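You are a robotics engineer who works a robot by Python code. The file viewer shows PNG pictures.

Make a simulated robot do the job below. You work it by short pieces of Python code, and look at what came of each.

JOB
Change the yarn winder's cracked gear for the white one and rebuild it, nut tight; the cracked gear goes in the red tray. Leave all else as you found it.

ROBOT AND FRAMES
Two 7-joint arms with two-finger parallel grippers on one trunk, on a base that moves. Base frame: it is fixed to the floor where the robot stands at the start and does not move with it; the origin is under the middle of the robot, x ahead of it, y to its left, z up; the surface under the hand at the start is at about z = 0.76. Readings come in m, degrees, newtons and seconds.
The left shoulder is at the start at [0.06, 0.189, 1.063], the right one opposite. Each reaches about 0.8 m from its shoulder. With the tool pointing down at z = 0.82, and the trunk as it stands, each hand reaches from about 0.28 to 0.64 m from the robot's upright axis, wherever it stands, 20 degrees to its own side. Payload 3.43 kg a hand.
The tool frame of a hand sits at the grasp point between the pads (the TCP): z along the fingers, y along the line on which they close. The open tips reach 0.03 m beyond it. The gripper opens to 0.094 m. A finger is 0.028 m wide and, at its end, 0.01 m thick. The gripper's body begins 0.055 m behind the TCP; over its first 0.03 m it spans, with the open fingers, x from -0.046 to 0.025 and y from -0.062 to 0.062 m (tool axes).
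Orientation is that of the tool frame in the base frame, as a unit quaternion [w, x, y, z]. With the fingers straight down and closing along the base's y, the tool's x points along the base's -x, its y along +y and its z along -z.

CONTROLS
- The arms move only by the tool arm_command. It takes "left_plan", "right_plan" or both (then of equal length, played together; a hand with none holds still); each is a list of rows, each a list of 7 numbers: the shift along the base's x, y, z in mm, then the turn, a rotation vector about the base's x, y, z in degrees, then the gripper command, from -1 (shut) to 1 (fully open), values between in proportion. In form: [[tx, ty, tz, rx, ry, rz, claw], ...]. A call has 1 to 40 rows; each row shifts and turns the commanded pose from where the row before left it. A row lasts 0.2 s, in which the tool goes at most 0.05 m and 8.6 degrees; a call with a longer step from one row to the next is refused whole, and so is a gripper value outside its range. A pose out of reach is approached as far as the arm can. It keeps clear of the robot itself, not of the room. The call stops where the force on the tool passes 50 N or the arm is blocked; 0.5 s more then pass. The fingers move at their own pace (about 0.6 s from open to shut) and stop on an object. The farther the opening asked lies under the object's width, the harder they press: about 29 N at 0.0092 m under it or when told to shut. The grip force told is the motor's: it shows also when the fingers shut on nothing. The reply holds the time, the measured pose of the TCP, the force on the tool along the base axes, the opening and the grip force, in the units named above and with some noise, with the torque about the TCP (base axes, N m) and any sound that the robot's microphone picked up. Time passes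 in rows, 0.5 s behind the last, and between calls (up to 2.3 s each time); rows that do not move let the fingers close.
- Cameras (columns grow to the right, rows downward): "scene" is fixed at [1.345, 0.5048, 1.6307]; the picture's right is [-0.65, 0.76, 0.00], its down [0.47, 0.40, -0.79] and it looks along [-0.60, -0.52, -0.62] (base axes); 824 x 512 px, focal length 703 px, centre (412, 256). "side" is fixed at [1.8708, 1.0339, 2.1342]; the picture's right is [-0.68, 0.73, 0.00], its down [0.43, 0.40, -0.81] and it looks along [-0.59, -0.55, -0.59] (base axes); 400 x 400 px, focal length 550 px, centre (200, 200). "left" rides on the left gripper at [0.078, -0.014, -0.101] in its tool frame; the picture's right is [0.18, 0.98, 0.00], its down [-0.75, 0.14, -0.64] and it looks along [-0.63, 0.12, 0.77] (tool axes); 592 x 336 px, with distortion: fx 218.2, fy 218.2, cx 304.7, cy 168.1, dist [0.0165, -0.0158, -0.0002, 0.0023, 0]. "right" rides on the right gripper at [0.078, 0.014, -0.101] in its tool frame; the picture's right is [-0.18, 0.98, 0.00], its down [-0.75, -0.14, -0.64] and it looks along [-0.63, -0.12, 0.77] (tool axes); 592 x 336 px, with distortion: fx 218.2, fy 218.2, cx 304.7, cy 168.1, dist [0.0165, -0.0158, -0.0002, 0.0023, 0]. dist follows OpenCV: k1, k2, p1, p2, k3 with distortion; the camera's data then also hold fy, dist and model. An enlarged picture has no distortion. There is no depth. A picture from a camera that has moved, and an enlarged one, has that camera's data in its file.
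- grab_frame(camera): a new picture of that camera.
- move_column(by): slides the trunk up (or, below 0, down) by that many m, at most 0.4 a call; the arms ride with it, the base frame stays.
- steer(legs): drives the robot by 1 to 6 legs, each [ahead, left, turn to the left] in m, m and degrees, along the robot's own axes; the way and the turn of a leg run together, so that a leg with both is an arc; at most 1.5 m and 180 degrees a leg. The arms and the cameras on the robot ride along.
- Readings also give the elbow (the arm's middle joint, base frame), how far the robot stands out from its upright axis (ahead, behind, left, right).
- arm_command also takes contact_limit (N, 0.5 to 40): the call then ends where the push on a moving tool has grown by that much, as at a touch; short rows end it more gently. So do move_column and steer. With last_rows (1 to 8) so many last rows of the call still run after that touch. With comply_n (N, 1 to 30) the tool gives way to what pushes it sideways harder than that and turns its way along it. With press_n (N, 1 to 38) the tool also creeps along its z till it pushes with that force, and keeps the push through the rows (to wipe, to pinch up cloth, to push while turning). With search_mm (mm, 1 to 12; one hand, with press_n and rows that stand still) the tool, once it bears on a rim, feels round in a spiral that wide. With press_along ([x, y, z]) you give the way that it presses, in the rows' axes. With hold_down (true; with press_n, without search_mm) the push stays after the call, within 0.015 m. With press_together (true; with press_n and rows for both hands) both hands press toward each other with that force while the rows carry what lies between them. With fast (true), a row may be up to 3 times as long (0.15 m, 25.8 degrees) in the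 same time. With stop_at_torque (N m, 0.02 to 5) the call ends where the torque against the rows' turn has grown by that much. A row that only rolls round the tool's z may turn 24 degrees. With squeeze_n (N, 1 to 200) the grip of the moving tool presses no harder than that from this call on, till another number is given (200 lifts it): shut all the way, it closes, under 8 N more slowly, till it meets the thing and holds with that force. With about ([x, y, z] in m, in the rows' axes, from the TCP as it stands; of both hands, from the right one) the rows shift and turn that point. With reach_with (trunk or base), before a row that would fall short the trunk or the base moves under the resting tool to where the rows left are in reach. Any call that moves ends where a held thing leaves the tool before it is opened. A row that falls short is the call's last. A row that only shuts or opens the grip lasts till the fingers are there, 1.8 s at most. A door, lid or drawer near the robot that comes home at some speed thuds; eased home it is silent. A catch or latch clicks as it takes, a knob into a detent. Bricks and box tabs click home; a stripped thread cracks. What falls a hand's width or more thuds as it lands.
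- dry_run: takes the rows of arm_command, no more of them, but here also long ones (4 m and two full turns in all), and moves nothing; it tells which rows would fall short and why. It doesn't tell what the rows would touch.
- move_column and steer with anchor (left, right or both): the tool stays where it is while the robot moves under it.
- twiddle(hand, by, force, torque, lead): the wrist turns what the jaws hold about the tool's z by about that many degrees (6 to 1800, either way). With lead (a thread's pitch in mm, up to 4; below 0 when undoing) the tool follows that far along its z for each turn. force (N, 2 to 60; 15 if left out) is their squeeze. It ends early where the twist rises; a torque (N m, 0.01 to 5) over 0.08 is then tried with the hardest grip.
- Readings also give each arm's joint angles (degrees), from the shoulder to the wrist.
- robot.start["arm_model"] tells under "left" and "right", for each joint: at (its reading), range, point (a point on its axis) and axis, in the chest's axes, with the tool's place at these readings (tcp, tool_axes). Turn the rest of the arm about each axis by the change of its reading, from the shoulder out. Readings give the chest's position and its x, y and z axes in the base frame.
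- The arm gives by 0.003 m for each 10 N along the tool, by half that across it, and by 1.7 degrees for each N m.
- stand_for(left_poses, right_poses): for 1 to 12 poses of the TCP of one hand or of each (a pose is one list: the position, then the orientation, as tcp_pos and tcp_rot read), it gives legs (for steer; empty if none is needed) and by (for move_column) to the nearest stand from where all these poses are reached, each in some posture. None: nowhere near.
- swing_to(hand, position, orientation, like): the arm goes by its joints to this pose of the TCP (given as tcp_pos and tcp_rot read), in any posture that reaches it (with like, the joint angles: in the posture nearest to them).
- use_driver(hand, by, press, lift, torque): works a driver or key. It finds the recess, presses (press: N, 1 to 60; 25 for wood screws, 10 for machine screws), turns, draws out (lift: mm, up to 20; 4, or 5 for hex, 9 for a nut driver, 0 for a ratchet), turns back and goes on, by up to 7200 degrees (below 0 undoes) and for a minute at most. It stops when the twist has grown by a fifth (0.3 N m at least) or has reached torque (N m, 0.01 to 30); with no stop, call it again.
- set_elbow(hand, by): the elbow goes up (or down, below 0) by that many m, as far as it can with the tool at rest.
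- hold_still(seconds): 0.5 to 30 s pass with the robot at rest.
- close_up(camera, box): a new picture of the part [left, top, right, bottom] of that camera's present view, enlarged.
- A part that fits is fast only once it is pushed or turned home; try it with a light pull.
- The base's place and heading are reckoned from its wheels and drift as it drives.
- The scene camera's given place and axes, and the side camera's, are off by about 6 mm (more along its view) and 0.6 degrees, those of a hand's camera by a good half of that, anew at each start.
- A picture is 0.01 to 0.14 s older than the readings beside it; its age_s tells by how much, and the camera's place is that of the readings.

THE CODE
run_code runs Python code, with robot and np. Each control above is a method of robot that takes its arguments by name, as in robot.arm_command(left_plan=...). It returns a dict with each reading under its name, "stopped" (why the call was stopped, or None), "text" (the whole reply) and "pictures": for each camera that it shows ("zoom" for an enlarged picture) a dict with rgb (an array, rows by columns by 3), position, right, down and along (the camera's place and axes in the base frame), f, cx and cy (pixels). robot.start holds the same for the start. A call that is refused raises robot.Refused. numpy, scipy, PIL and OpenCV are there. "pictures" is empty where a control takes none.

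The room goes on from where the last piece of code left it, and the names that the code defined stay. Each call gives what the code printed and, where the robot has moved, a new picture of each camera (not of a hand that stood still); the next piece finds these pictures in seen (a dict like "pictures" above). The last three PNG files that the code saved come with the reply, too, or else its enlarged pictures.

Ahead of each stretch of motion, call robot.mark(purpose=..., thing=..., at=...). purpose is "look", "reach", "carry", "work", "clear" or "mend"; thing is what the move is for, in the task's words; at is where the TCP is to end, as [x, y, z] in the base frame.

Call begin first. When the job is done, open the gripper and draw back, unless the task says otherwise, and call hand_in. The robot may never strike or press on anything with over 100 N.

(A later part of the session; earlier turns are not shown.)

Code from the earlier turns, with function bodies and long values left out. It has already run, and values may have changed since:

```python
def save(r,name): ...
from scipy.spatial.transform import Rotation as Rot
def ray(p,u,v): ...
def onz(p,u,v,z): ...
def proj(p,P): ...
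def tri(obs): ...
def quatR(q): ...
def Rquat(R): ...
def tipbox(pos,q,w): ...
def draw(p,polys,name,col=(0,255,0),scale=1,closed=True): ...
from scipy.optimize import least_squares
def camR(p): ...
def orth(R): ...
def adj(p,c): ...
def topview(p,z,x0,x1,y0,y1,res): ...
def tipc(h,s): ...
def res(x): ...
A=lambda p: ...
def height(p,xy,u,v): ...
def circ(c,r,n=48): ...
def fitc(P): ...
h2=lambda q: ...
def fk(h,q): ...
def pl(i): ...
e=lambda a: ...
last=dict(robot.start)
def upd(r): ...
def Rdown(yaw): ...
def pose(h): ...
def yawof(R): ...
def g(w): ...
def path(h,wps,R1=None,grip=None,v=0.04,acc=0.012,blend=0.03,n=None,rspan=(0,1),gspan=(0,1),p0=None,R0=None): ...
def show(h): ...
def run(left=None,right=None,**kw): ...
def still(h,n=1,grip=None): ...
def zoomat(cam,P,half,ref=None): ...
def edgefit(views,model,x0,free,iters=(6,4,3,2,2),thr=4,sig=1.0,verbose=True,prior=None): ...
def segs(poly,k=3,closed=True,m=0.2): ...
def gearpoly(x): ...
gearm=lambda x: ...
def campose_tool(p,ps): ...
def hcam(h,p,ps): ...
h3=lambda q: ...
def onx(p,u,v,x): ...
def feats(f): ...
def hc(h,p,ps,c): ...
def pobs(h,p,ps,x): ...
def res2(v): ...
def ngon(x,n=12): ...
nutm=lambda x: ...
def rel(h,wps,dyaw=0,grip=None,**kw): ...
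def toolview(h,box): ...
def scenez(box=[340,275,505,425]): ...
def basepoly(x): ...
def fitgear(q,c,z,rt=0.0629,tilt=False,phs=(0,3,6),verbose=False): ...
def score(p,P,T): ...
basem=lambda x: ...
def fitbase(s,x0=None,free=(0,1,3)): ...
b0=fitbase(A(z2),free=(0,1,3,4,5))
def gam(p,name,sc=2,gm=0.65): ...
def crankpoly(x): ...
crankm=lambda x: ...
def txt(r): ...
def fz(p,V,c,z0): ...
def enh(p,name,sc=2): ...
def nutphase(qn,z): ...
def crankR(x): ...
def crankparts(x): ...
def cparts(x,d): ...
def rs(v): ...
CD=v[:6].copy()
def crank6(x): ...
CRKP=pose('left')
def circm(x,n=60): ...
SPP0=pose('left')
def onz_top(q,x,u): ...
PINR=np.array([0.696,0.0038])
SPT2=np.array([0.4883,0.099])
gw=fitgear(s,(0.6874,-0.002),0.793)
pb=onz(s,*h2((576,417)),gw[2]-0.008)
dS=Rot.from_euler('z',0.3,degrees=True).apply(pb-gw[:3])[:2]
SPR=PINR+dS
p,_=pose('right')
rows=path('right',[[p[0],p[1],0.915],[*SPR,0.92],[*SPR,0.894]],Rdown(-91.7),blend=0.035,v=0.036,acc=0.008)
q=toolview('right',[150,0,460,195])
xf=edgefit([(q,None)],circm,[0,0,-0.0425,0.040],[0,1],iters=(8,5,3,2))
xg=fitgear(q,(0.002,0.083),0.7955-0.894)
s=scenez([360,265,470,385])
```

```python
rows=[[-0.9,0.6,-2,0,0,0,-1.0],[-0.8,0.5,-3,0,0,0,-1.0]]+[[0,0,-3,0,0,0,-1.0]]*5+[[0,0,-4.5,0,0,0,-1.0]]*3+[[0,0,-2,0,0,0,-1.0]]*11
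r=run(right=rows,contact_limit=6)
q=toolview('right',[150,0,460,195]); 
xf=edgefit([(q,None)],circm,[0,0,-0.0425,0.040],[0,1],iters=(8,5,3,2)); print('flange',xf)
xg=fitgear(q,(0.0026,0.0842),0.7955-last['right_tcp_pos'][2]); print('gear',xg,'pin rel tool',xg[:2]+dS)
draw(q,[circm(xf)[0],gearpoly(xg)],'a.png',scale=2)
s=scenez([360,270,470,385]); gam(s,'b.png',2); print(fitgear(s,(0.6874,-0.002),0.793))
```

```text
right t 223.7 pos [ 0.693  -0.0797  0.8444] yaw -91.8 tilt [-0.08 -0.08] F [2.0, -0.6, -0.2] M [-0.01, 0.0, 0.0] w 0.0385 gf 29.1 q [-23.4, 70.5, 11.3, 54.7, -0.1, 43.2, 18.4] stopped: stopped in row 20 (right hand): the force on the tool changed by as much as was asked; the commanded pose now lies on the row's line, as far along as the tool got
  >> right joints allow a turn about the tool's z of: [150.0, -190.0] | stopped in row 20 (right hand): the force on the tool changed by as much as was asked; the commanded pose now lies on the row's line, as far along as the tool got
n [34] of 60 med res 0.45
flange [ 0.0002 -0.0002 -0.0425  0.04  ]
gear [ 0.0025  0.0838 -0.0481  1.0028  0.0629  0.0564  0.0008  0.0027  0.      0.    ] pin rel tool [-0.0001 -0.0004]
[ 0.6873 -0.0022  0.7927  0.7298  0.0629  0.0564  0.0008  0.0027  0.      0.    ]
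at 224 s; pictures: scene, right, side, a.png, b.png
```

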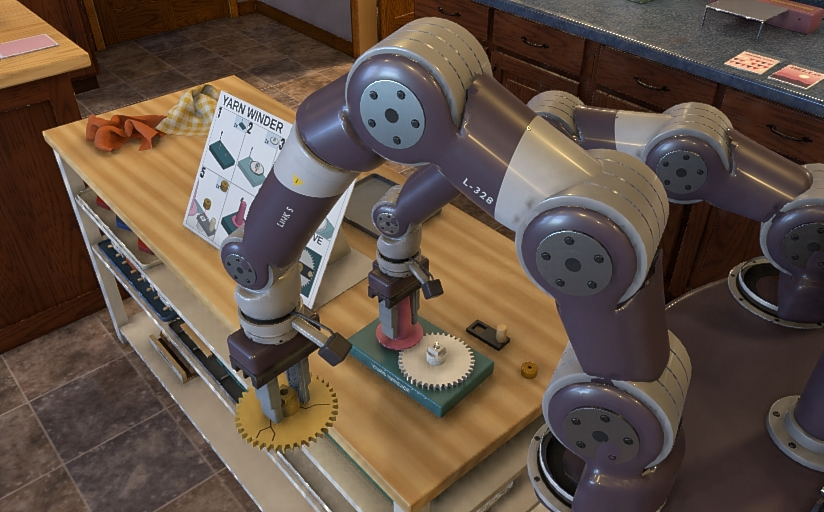

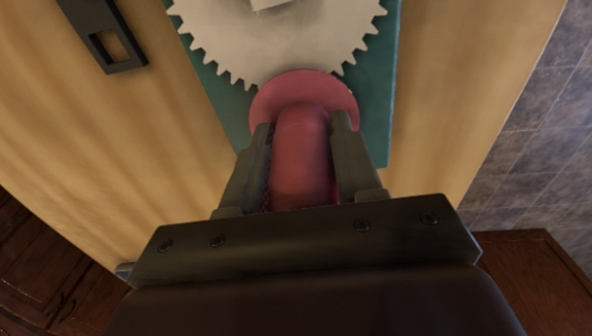

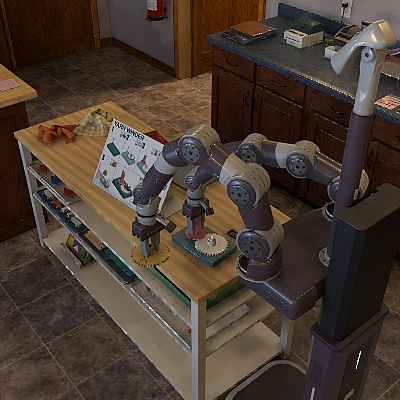

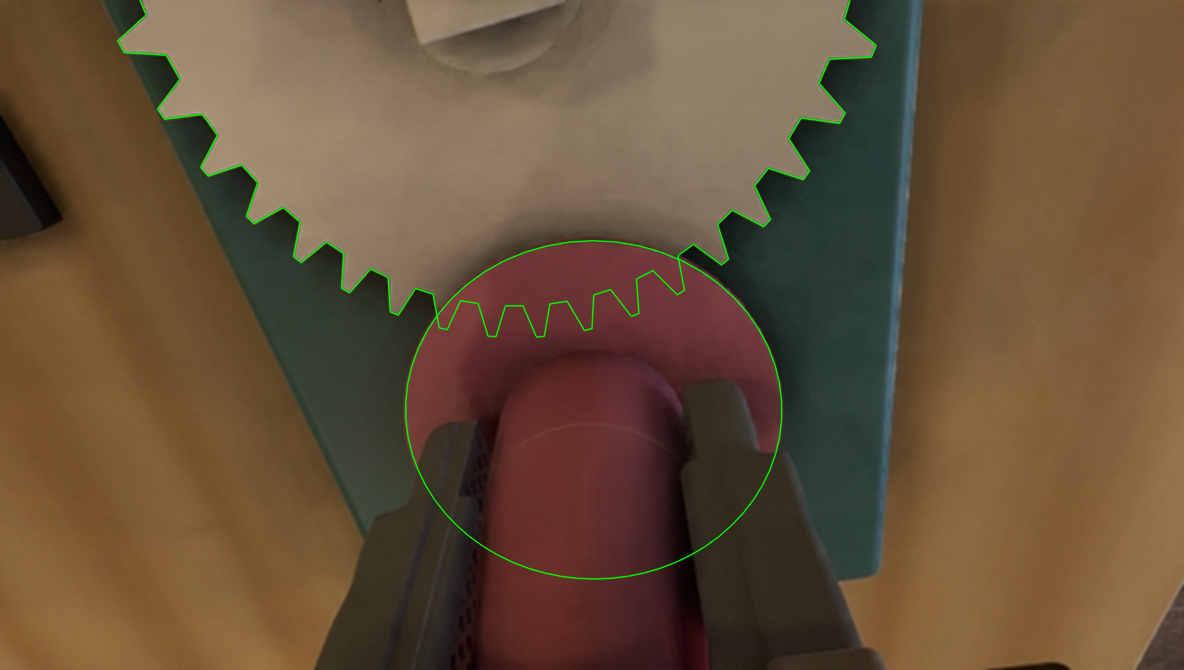

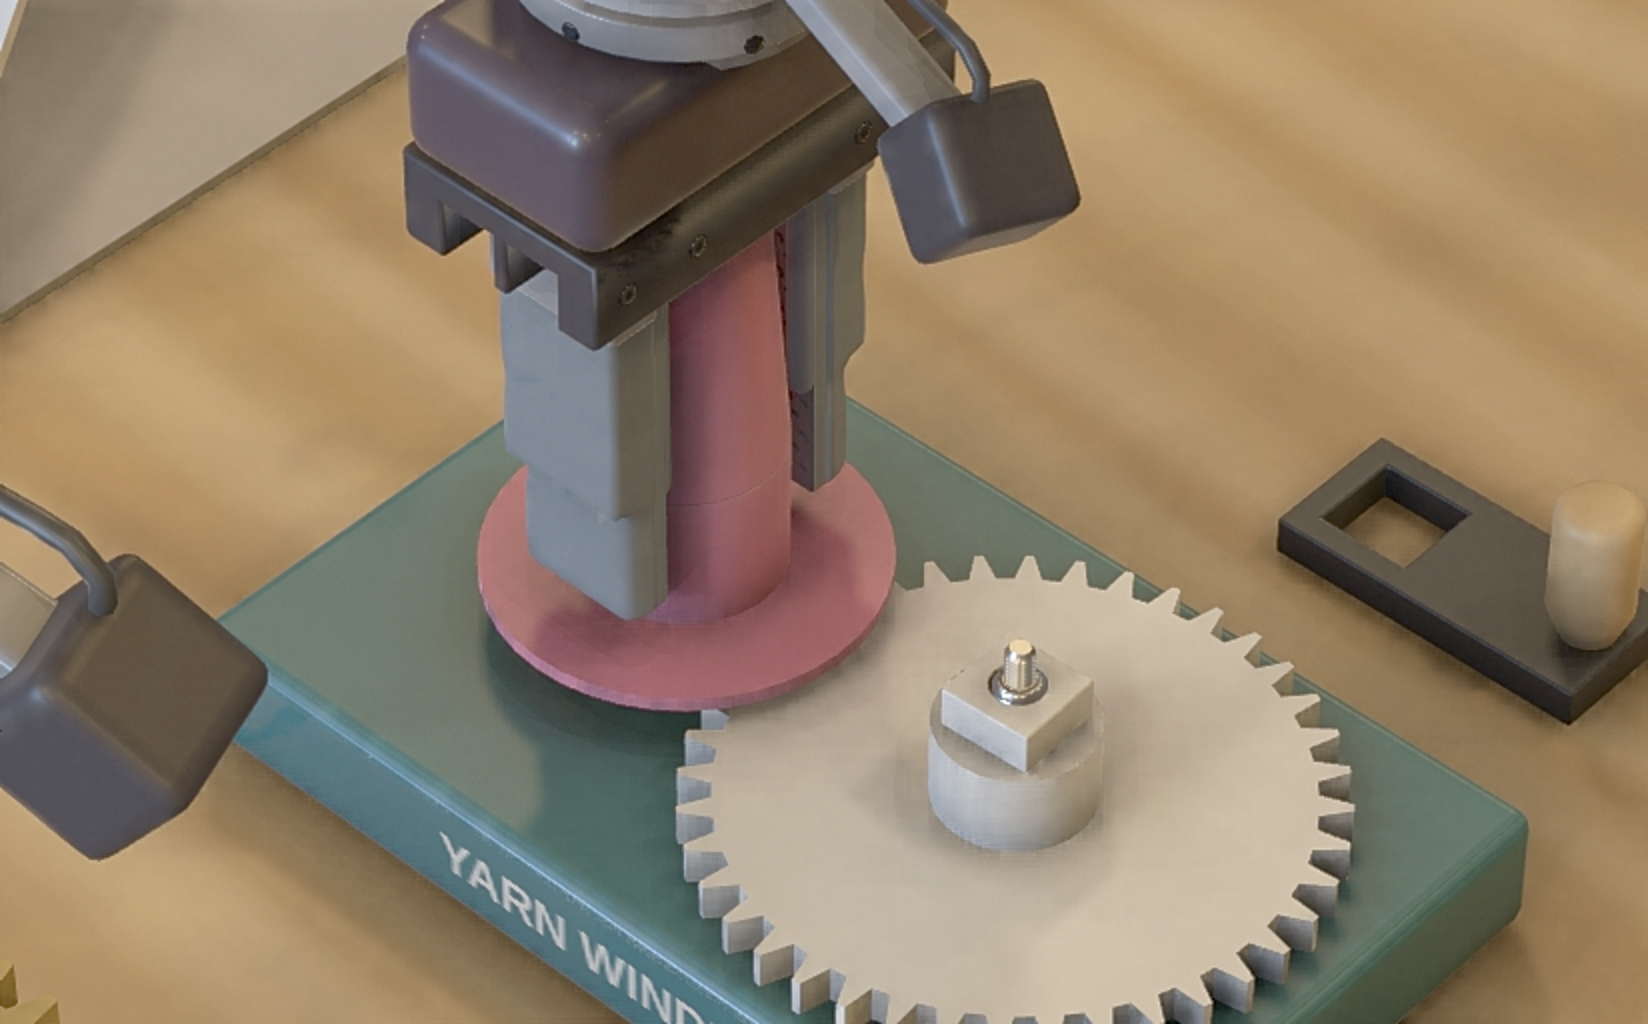

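```python
o,hh,lo=None,None,None
uv=np.array([h2(u) for u in [(1572,682),(1381,438),(1278,522),(1405,568),(1471,514),(1386,465),(1322,519)]])
def rs(y):
    o,hh,lo=cparts(np.r_[y[:2],0.7655,y[2],0,0],CD); return (proj(s,np.vstack([o[[0,2,3]],hh]))-uv).ravel()
so=least_squares(rs,[0.556,-0.012,-2],x_scale='jac'); print(so.x,np.round(so.fun,1),'odom',so.x[:2]+PINR-[0.6873,-0.0022], CRKP[0])
p,_=pose('right'); CG=np.array([0.565,0.0165])
robot.mark(purpose='clear',thing='spool',at=[p[0],-0.02,0.89])
r=run(right=still('right',1,g(0.064)))
rows=path('right',[[p[0],p[1],0.872],[p[0]-0.001,-0.005,0.895],[*CG,0.88],[*CG,0.7935]],Rdown(-92),g(0.052),blend=0.028,v=0.032,acc=0.008,gspan=(0.45,0.7))
print(len(rows),robot.dry_run(right_plan=rows)['text'])
robot.mark(purpose='reach',thing='crank',at=[*CG,0.7935])
r=run(right=rows)
q=toolview('right',[170,30,440,205])
xc=np.r_[Rot.from_euler('z',-2,degrees=True).apply([0,-0.023,-0.026]),-2,0,0]
draw(q,cparts(xc,CD)[:2],'a.png',scale=2)
s=scenez([360,270,470,385]); gam(s,'b.png',2)
```

```text
[ 0.5563 -0.0093 -1.1965] [ 3.3  6.5 -1.3 -1.4 -0.2 -2.5 -0.1 -0.4 -0.3 -0.8 -0.3 -0.9 -1.2 -1. ] odom [ 0.565  -0.0033] [0.5641 0.0158 0.7916]
right t 224.3 pos [ 0.6917 -0.0791  0.8441] yaw -91.8 tilt [-0.08  0.08] F [-0.7, -0.1, -0.3] M [-0.02, -0.01, 0.01] w 0.0643 gf 0.0 q [-23.3, 70.6, 11.3, 54.7, -0.1, 43.3, 18.3] stopped: None
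  >> right joints allow a turn about the tool's z of: [150.0, -190.0]
13 every row is in reach
right t 227.4 pos [0.5648 0.0167 0.7939] yaw -91.8 tilt [ 0.16 -0.  ] F [0.2, 0.1, -0.1] M [-0.02, -0.01, -0.01] w 0.0521 gf 0.1 q [-9.8, 56.6, 28.5, 77.7, 0.8, 17.0, 4.1] stopped: None
  >> right joints allow a turn about the tool's z of: [160.0, -170.0]
at 227 s; pictures: scene, right, side, a.png, b.png
```

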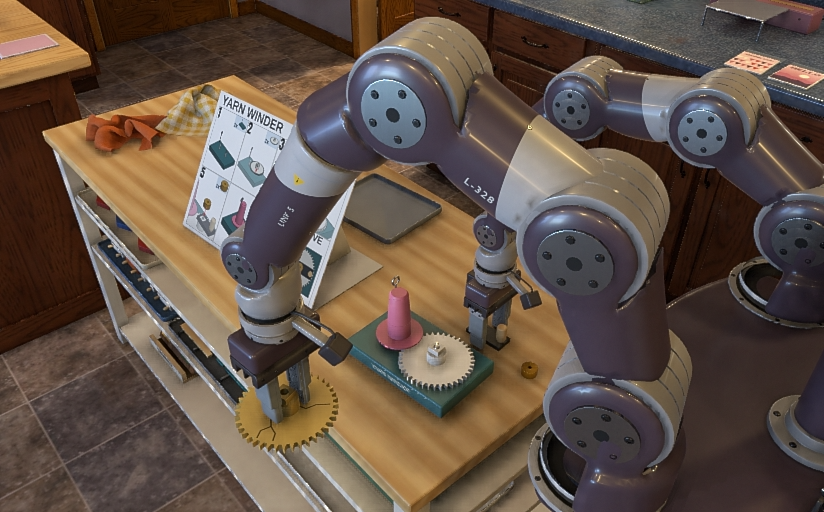

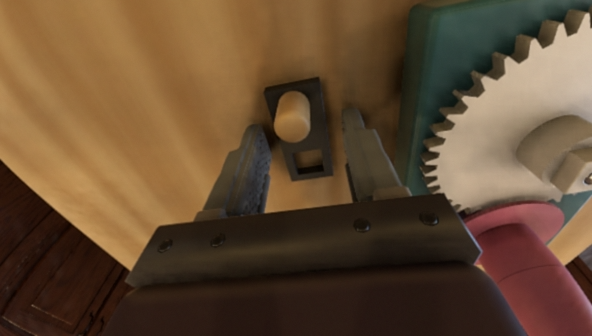

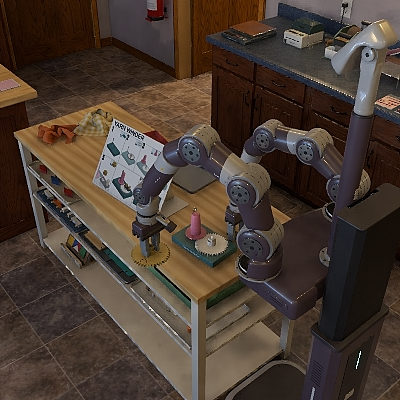

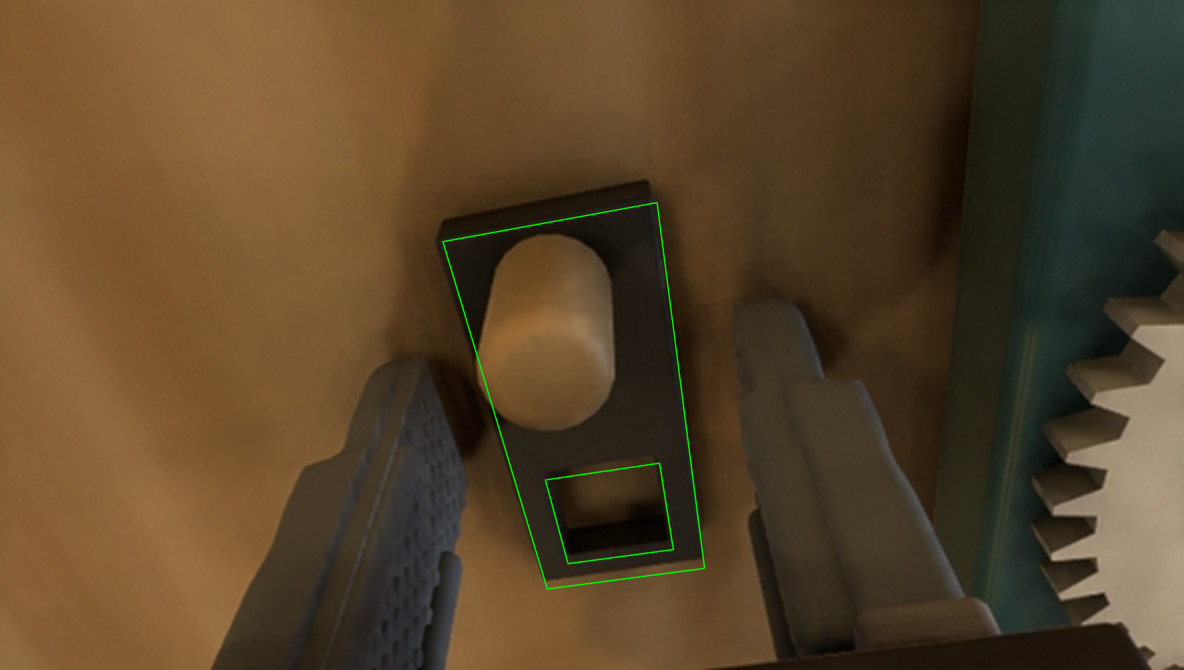

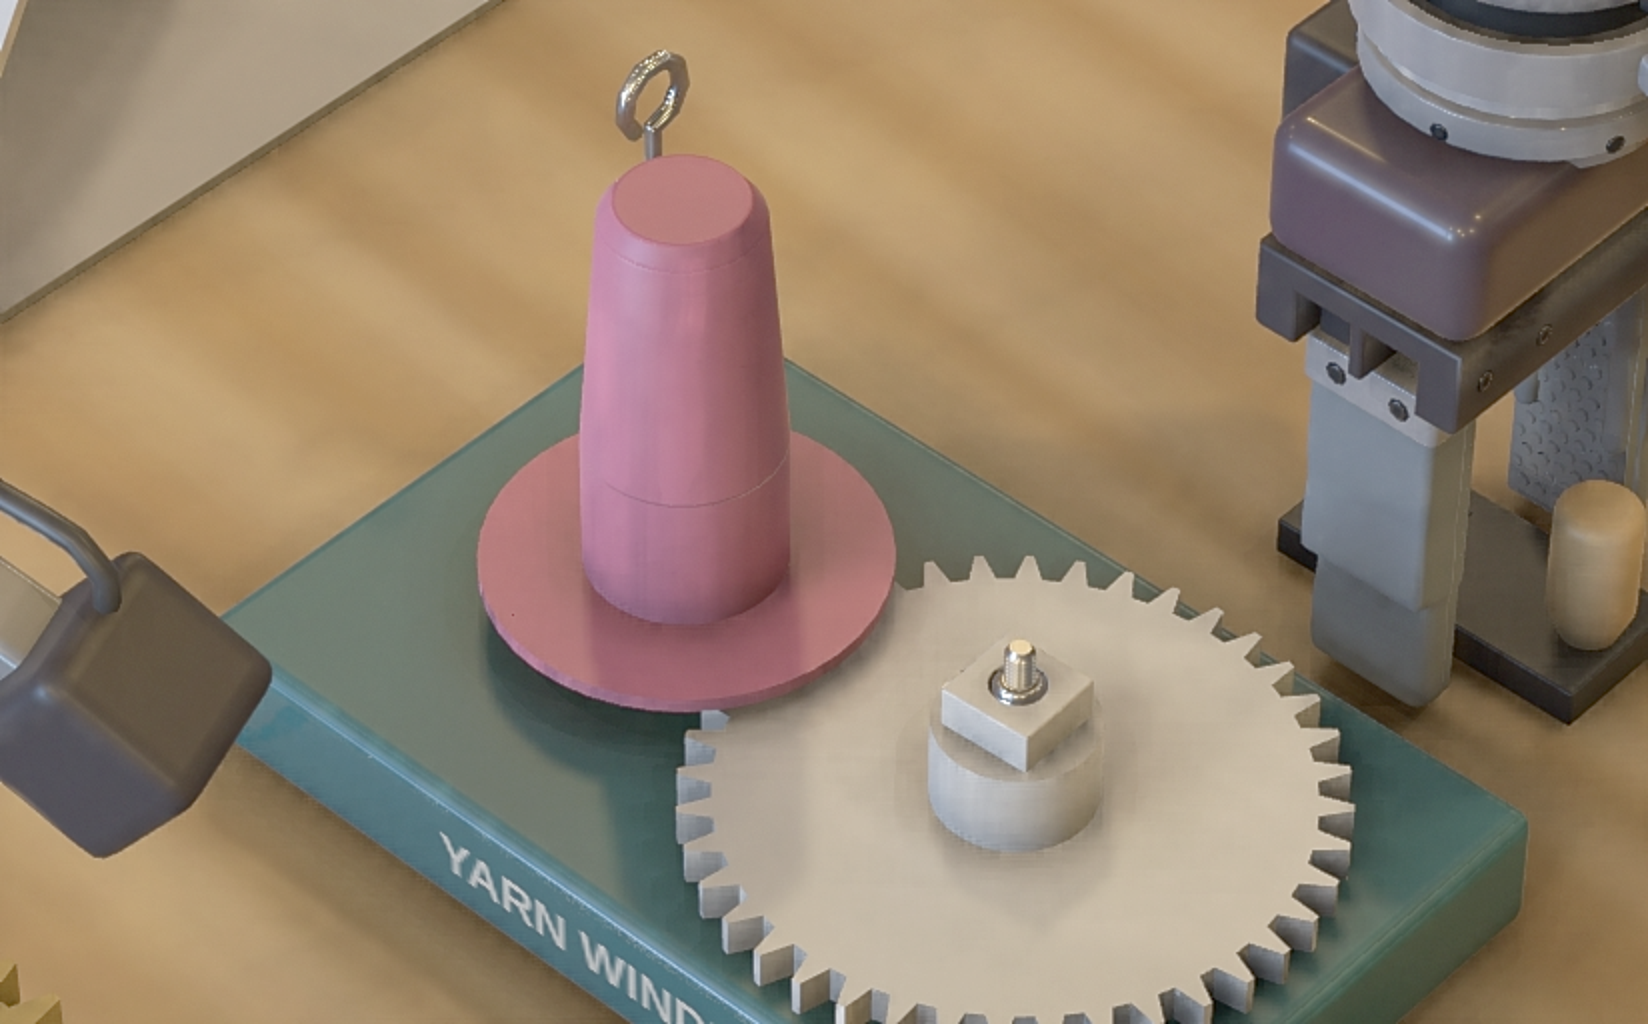

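```python
robot.mark(purpose='carry',thing='crank',at=[0.6957,0.026,0.847])
r=run(right=[[-0.5,0,-1.5,0,0,0,g(0.04)],[0,0,0,0,0,0,-1.0]]); p,_=pose('right')
Rk=Rot.from_euler('z',1.0,degrees=True)
tg=np.r_[PINR+Rk.apply([0,0.0215,0])[:2],0.871]
rows=path('right',[[p[0],p[1],0.885],[tg[0],tg[1],0.89],tg],Rdown(-89.0),blend=0.03,v=0.032,acc=0.008,rspan=(0.2,0.8))
print(len(rows),robot.dry_run(right_plan=rows)['text'])
r=run(right=rows)
q=toolview('right',[150,20,460,205]); xg=fitgear(q,(0,-0.0215),0.7955-0.871,phs=(1,)); print('gear',xg)
qc=toolview('right',[255,125,365,190]); gam(qc,'a.png',gm=0.5)
s=scenez([400,305,485,380]); gam(s,'b.png',2); draw(q,[gearpoly(xg)],'c.png',scale=2)
```

```text
right t 228.1 pos [0.5663 0.0155 0.7917] yaw -91.8 tilt [-0.17 -0.32] F [0.8, 0.7, 2.4] M [-0.04, -0.05, 0.01] w 0.0333 gf 28.7 q [-9.9, 56.8, 28.6, 77.6, -0.2, 16.6, 4.9] stopped: None
  >> right joints allow a turn about the tool's z of: [160.0, -170.0]
11 every row is in reach
right t 230.8 pos [0.6944 0.0237 0.8717] yaw -89.2 tilt [0.08 0.24] F [0.2, -0.1, -1.0] M [-0.02, 0.0, 0.01] w 0.0333 gf 29.1 q [-27.5, 46.5, 25.9, 82.1, 0.3, 25.6, 19.7] stopped: None
  >> right joints allow a turn about the tool's z of: [150.0, -190.0]
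gear [ 0.0015 -0.0216 -0.0759  1.0704  0.0629  0.0564  0.0008  0.0027  0.      0.    ]
at 231 s; pictures: scene, right, side, a.png, b.png, c.png
```

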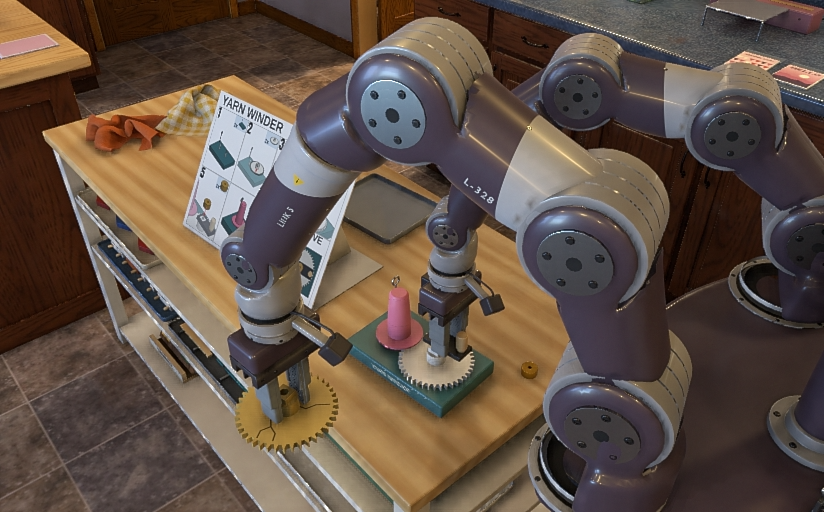

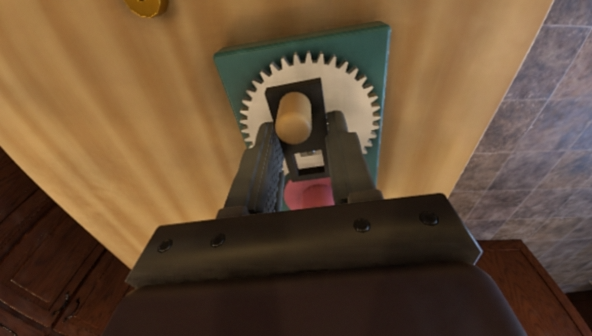

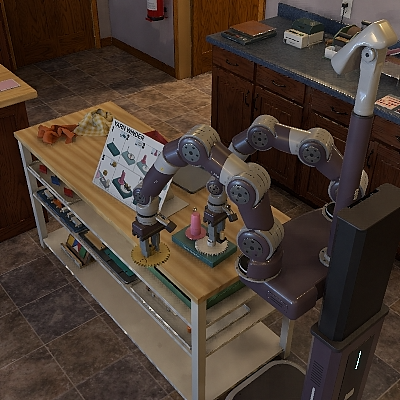

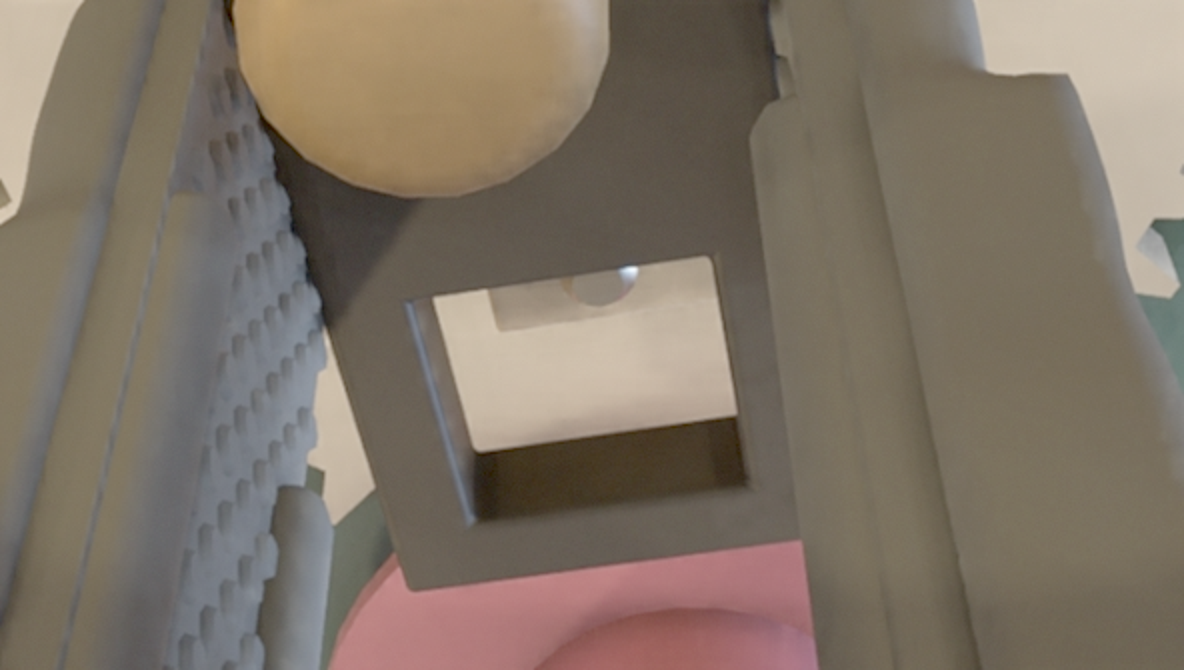

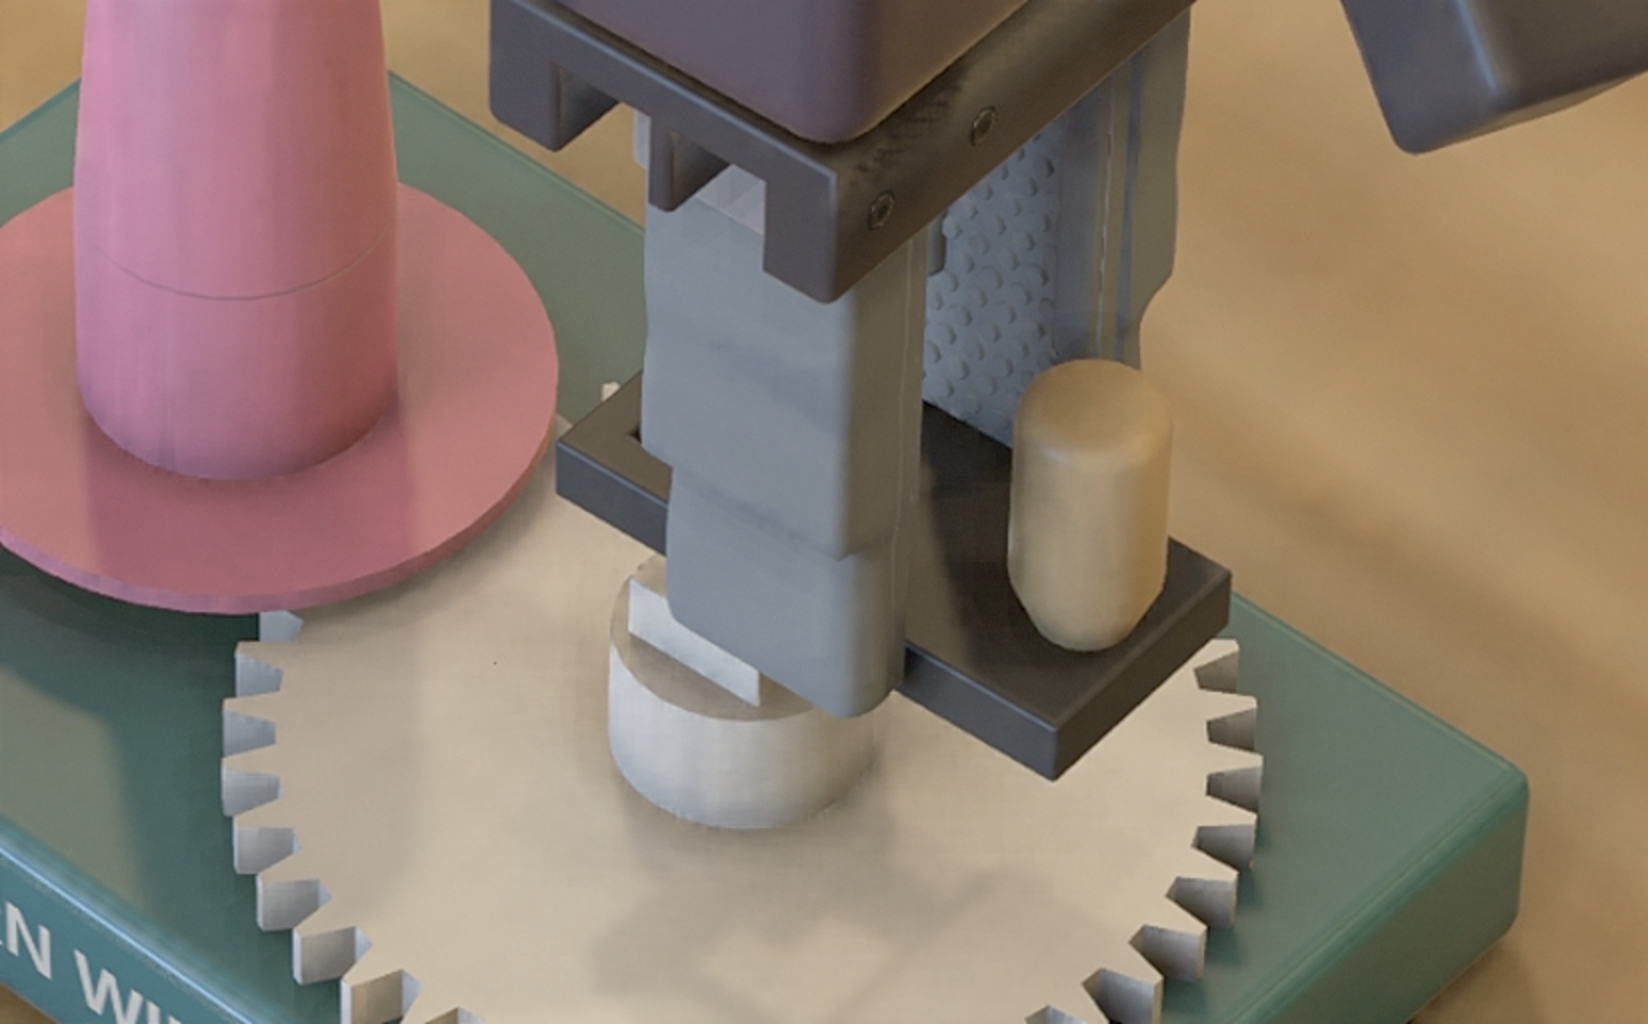

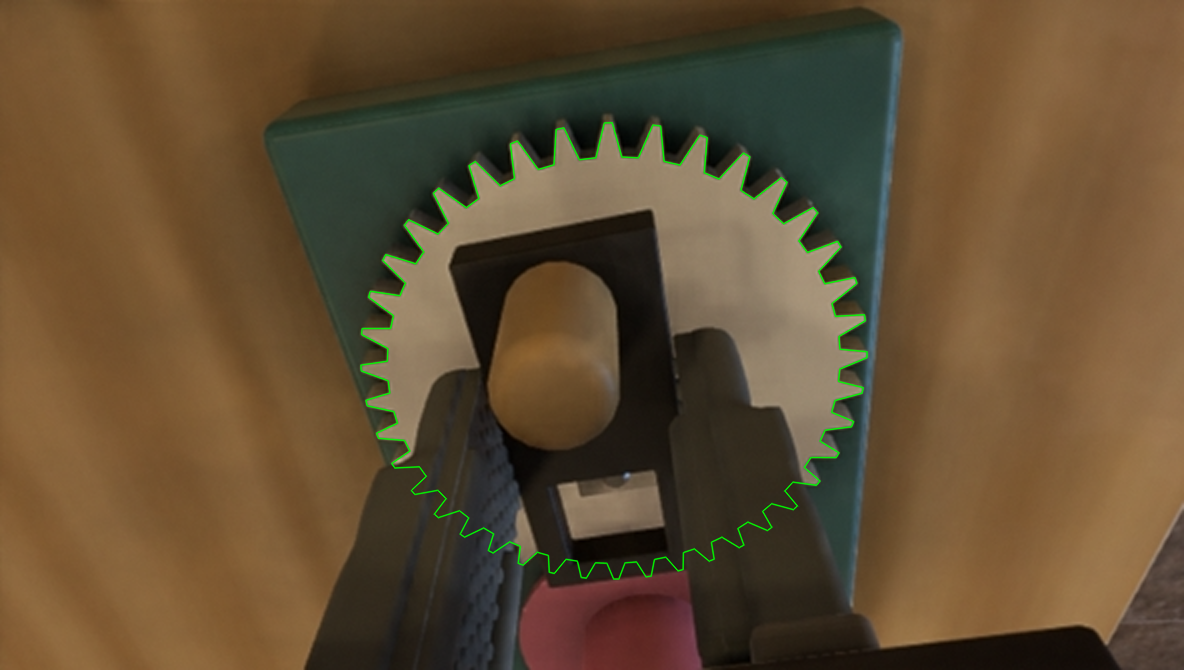

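```python
for z in (-0.0235,-0.025,-0.0265):
    H=np.array([onz(qc,*h2(u),z) for u in [(407,301),(719,254),(751,487),(472,523)]]); Hb=np.array([onz(qc,*h2(u),z-0.008) for u in [(476,452),(738,416)]])
    E=np.array([onz(qc,*h2(u),z) for u in [(409,590),(801,541)]])
    print(z,'centre',H.mean(0)[:2],'sides',np.linalg.norm(H-np.roll(H,1,0),axis=1),'far top/bot',H[2:].mean(0)[:2],Hb.mean(0)[:2],'yaw',np.degrees(np.arctan2(*(E[1]-E[0])[[1,0]])),'rear-left',E[0][:2]-H.mean(0)[:2])
gw=fitgear(scenez([365,295,485,400]),(0.6874,-0.002),0.793); print(gw)
def rs(y):
    o,hh,lo=cparts(np.r_[y[:3],y[3],0,0],CD); return (proj(s,np.vstack([o[[3,0,1]],lo[[3,0,1]]]))-[h2(u) for u in [(556,440),(1059,731),(1231,572),(556,493),(1055,781),(1228,622)]]).ravel()
for dz in (-0.0235,-0.025,-0.0265):
    z=gw[2]-xg[2]+dz
    so=least_squares(lambda y:rs([y[0],y[1],z,y[2]]),[0.687,-0.002,1],x_scale='jac'); print(dz,so.x[:2]-gw[:2],so.x[2],np.round(so.fun,1))
```

```text
-0.0235 centre [ 0.0008 -0.0197] sides [0.0206 0.0214 0.0209 0.0207] far top/bot [ 0.001 -0.03 ] [ 0.0008 -0.0299] yaw 0.13546648274974993 rear-left [-0.0162 -0.0163]
-0.025 centre [ 0.0007 -0.0209] sides [0.0209 0.0217 0.0211 0.0209] far top/bot [ 0.0008 -0.0314] [ 0.0007 -0.0311] yaw 0.13546648274975914 rear-left [-0.0164 -0.0165]
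-0.0265 centre [ 0.0005 -0.022 ] sides [0.0211 0.0219 0.0214 0.0212] far top/bot [ 0.0006 -0.0327] [ 0.0005 -0.0323] yaw 0.13546648274971596 rear-left [-0.0166 -0.0167]
[ 0.6878 -0.0019  0.7931  0.7654  0.0629  0.0564  0.0008  0.0027  0.      0.    ]
-0.0235 [0.0013 0.001 ] 1.1337133434924136 [-3.  -2.2  2.   0.4  1.3  1.1 -3.6 -3.   2.3  1.3  0.7  1.8]
-0.025 [0.0001 0.0001] 1.157912449132656 [-2.7 -2.   2.   0.3  1.1  1.1 -3.2 -2.9  2.2  1.1  0.5  1.8]
-0.0265 [-0.0011 -0.0008] 1.1819934831336365 [-2.4 -1.7  1.9  0.2  0.8  1.1 -2.9 -2.7  2.2  0.9  0.2  1.7]
at 231 s; pictures: 237_zoom.png
```

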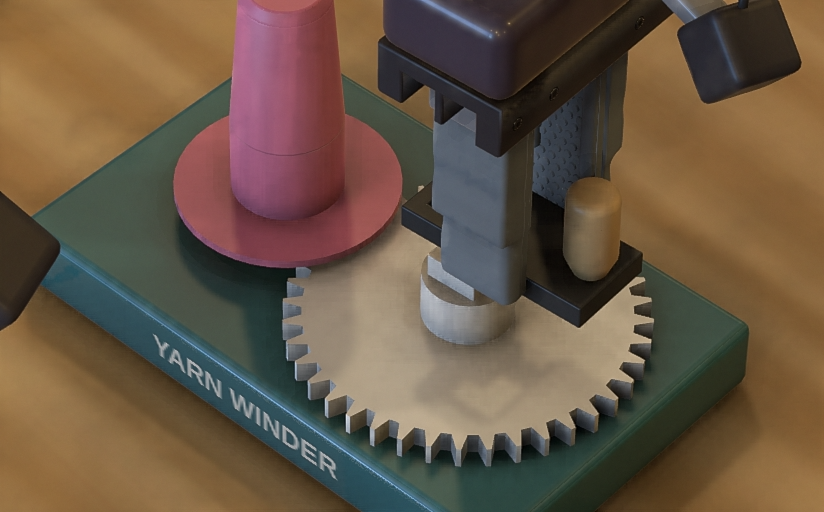

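```python
r=run(right=[[0.3,-0.2,-4,0,0,0.1,-1.0],[0.3,-0.2,-6,0,0,0.1,-1.0],[0,0,-4,0,0,0,-1.0]],contact_limit=5)
q=toolview('right',[150,20,460,205]); xg=fitgear(q,(0.001,-0.0215),-0.062,phs=(1,)); print('gear',xg)
qc=toolview('right',[255,125,365,190])
sqm=lambda c,z,a,hs:Rot.from_euler('z',a,degrees=True).apply([[hs,hs,0],[-hs,hs,0],[-hs,-hs,0],[hs,-hs,0]])+[c[0],c[1],z]
qq=dict(qc); qq['rgb']=(np.clip((qc['rgb']/255.)**0.5,0,1)*255).astype(np.uint8)
draw(qq,[sqm(xg[:2],xg[2]+0.027,xg[3],0.01),sqm([0.0007,-0.0209],-0.033,1,0.0106)],'a.png',scale=2); gam(qc,'b.png',gm=0.5)
s=scenez([415,325,470,370]); gam(s,'c.png',2)
```

```text
right t 231.8 pos [0.6949 0.0237 0.8577] yaw -89.2 tilt [0.08 0.08] F [-0.5, 0.0, 0.9] M [-0.06, -0.01, -0.02] w 0.0333 gf 29.1 q [-27.5, 48.5, 26.2, 80.8, 0.3, 24.5, 19.7] stopped: None
  >> right joints allow a turn about the tool's z of: [150.0, -190.0]
gear [ 0.0014 -0.0212 -0.062   1.0817  0.0629  0.0564  0.0008  0.0027  0.      0.    ]
at 232 s; pictures: scene, right, side, a.png, b.png, c.png
```

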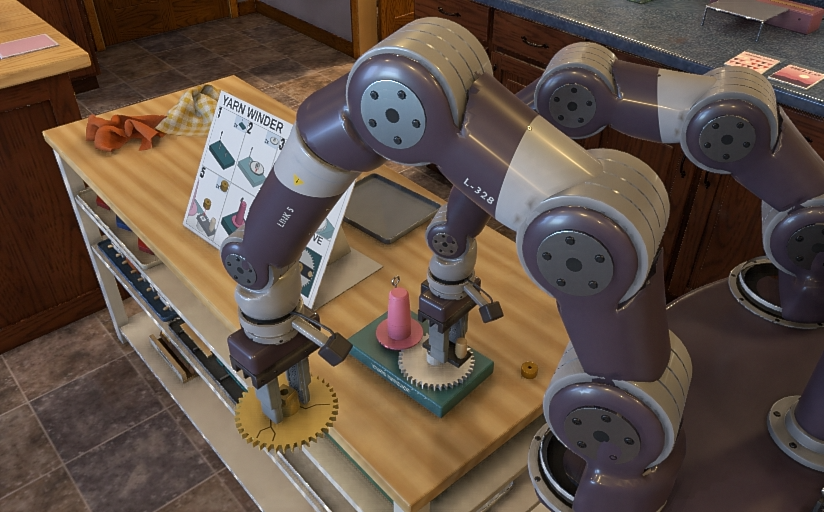

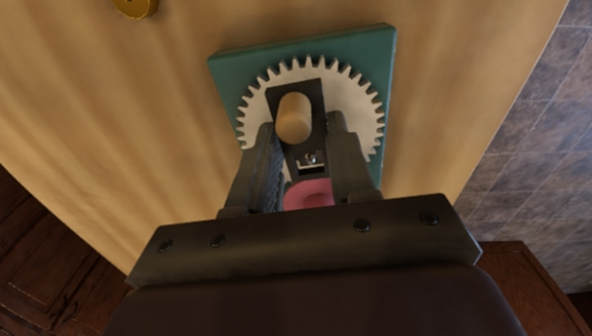

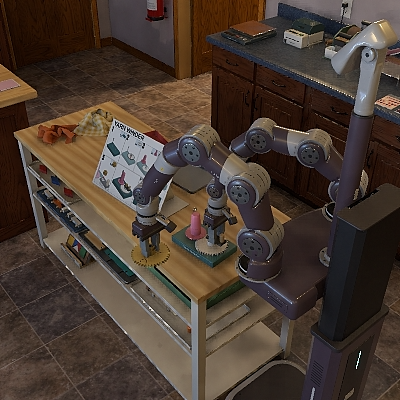

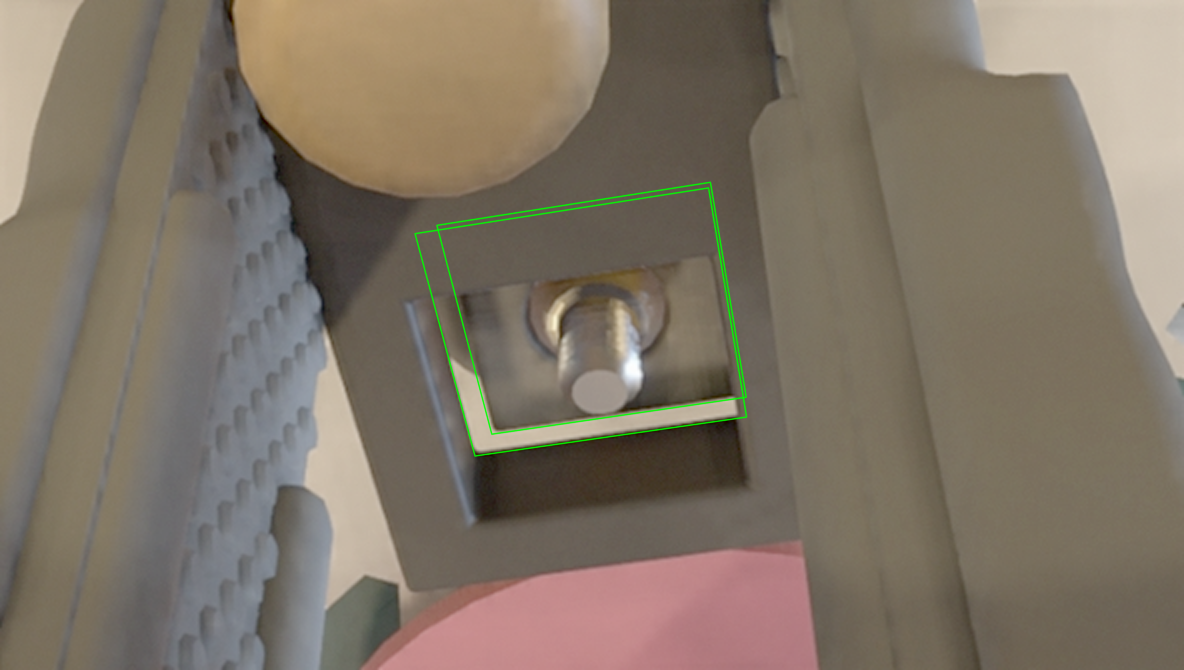

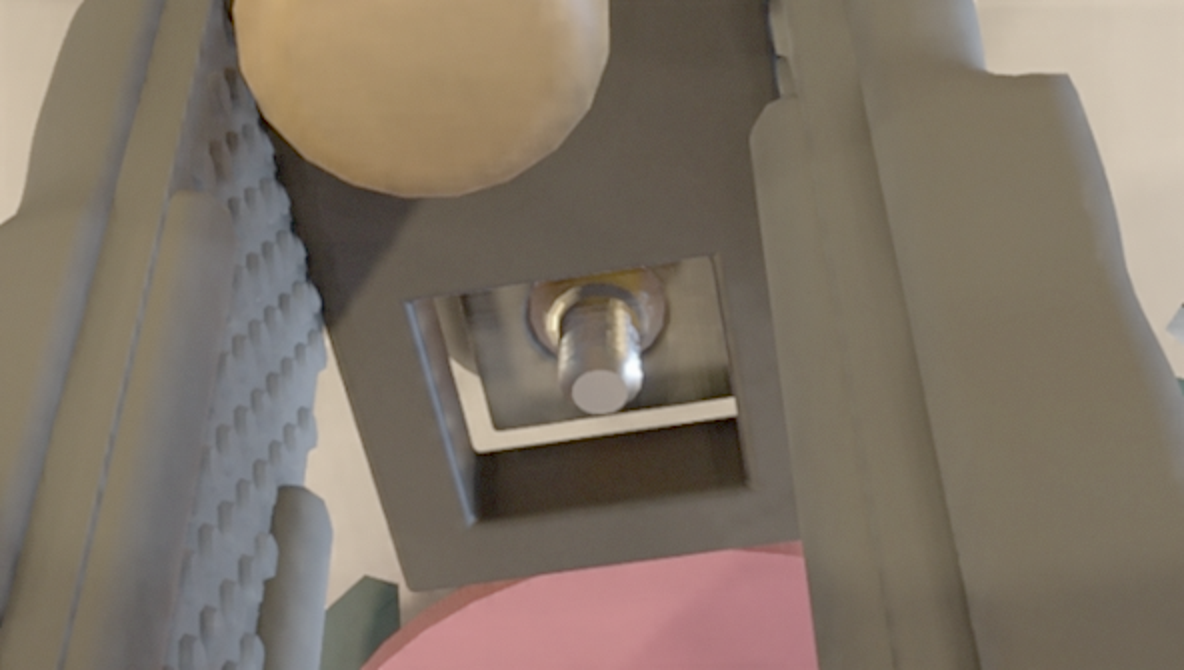

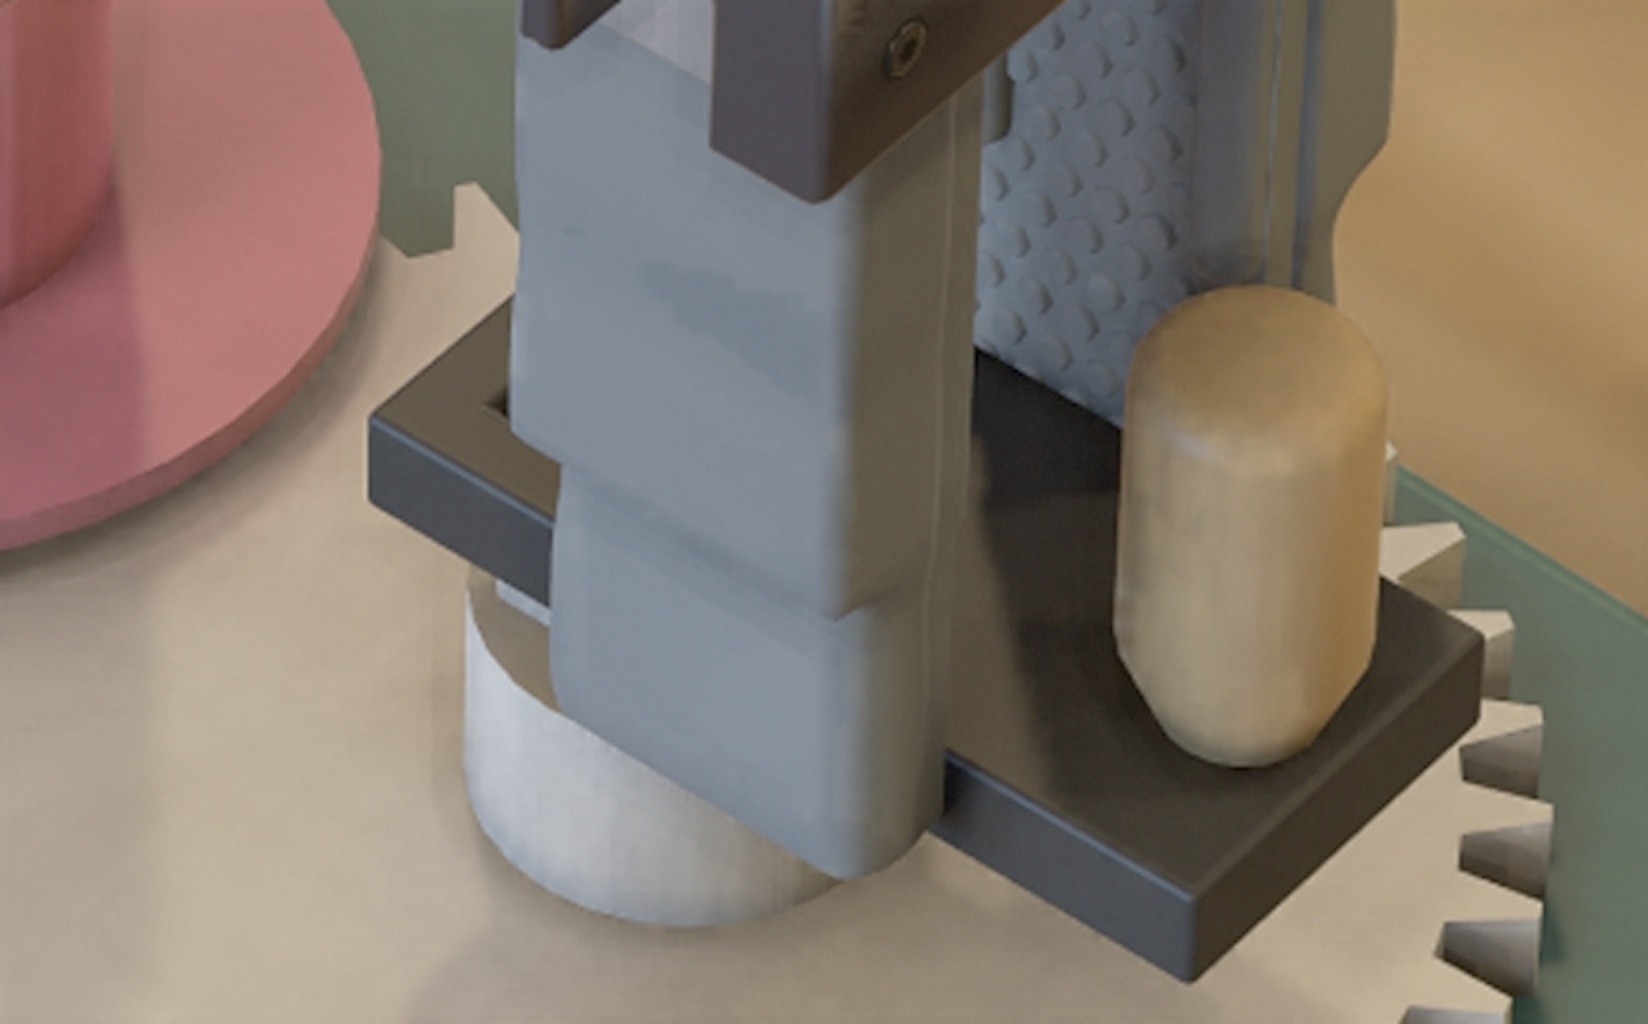

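```python
r=run(right=[[0.8,-0.2,-0.5,0,0,0.1,-1.0],[0,0,-1,0,0,0,-1.0]]+[[0,0,-1.8,0,0,0,-1.0]]*8,contact_limit=6)
q=toolview('right',[150,20,460,205]); xg=fitgear(q,(0.001,-0.0215),0.7955-last['right_tcp_pos'][2],phs=(1,)); print('gear',xg)
qc=toolview('right',[255,125,365,190]); gam(qc,'b.png',gm=0.5)
s=scenez([415,325,470,370]); gam(s,'c.png',1)
```

```text
right t 233.2 pos [0.6965 0.0239 0.8586] yaw -88.7 tilt [0.08 0.08] F [0.5, -0.6, 0.0] M [-0.02, 0.0, -0.01] w 0.0333 gf 28.8 q [-27.7, 48.6, 26.1, 80.5, 0.1, 24.7, 19.5] stopped: stopped in row 4 (right hand): the force on the tool changed by as much as was asked; the commanded pose now lies on the row's line, as far along as the tool got
  >> right joints allow a turn about the tool's z of: [150.0, -190.0] | stopped in row 4 (right hand): the force on the tool changed by as much as was asked; the commanded pose now lies on the row's line, as far along as the tool got
gear [ 0.     -0.0204 -0.0621  1.0298  0.0629  0.0564  0.0008  0.0027  0.      0.    ]
at 233 s; pictures: scene, side, b.png, c.png
```

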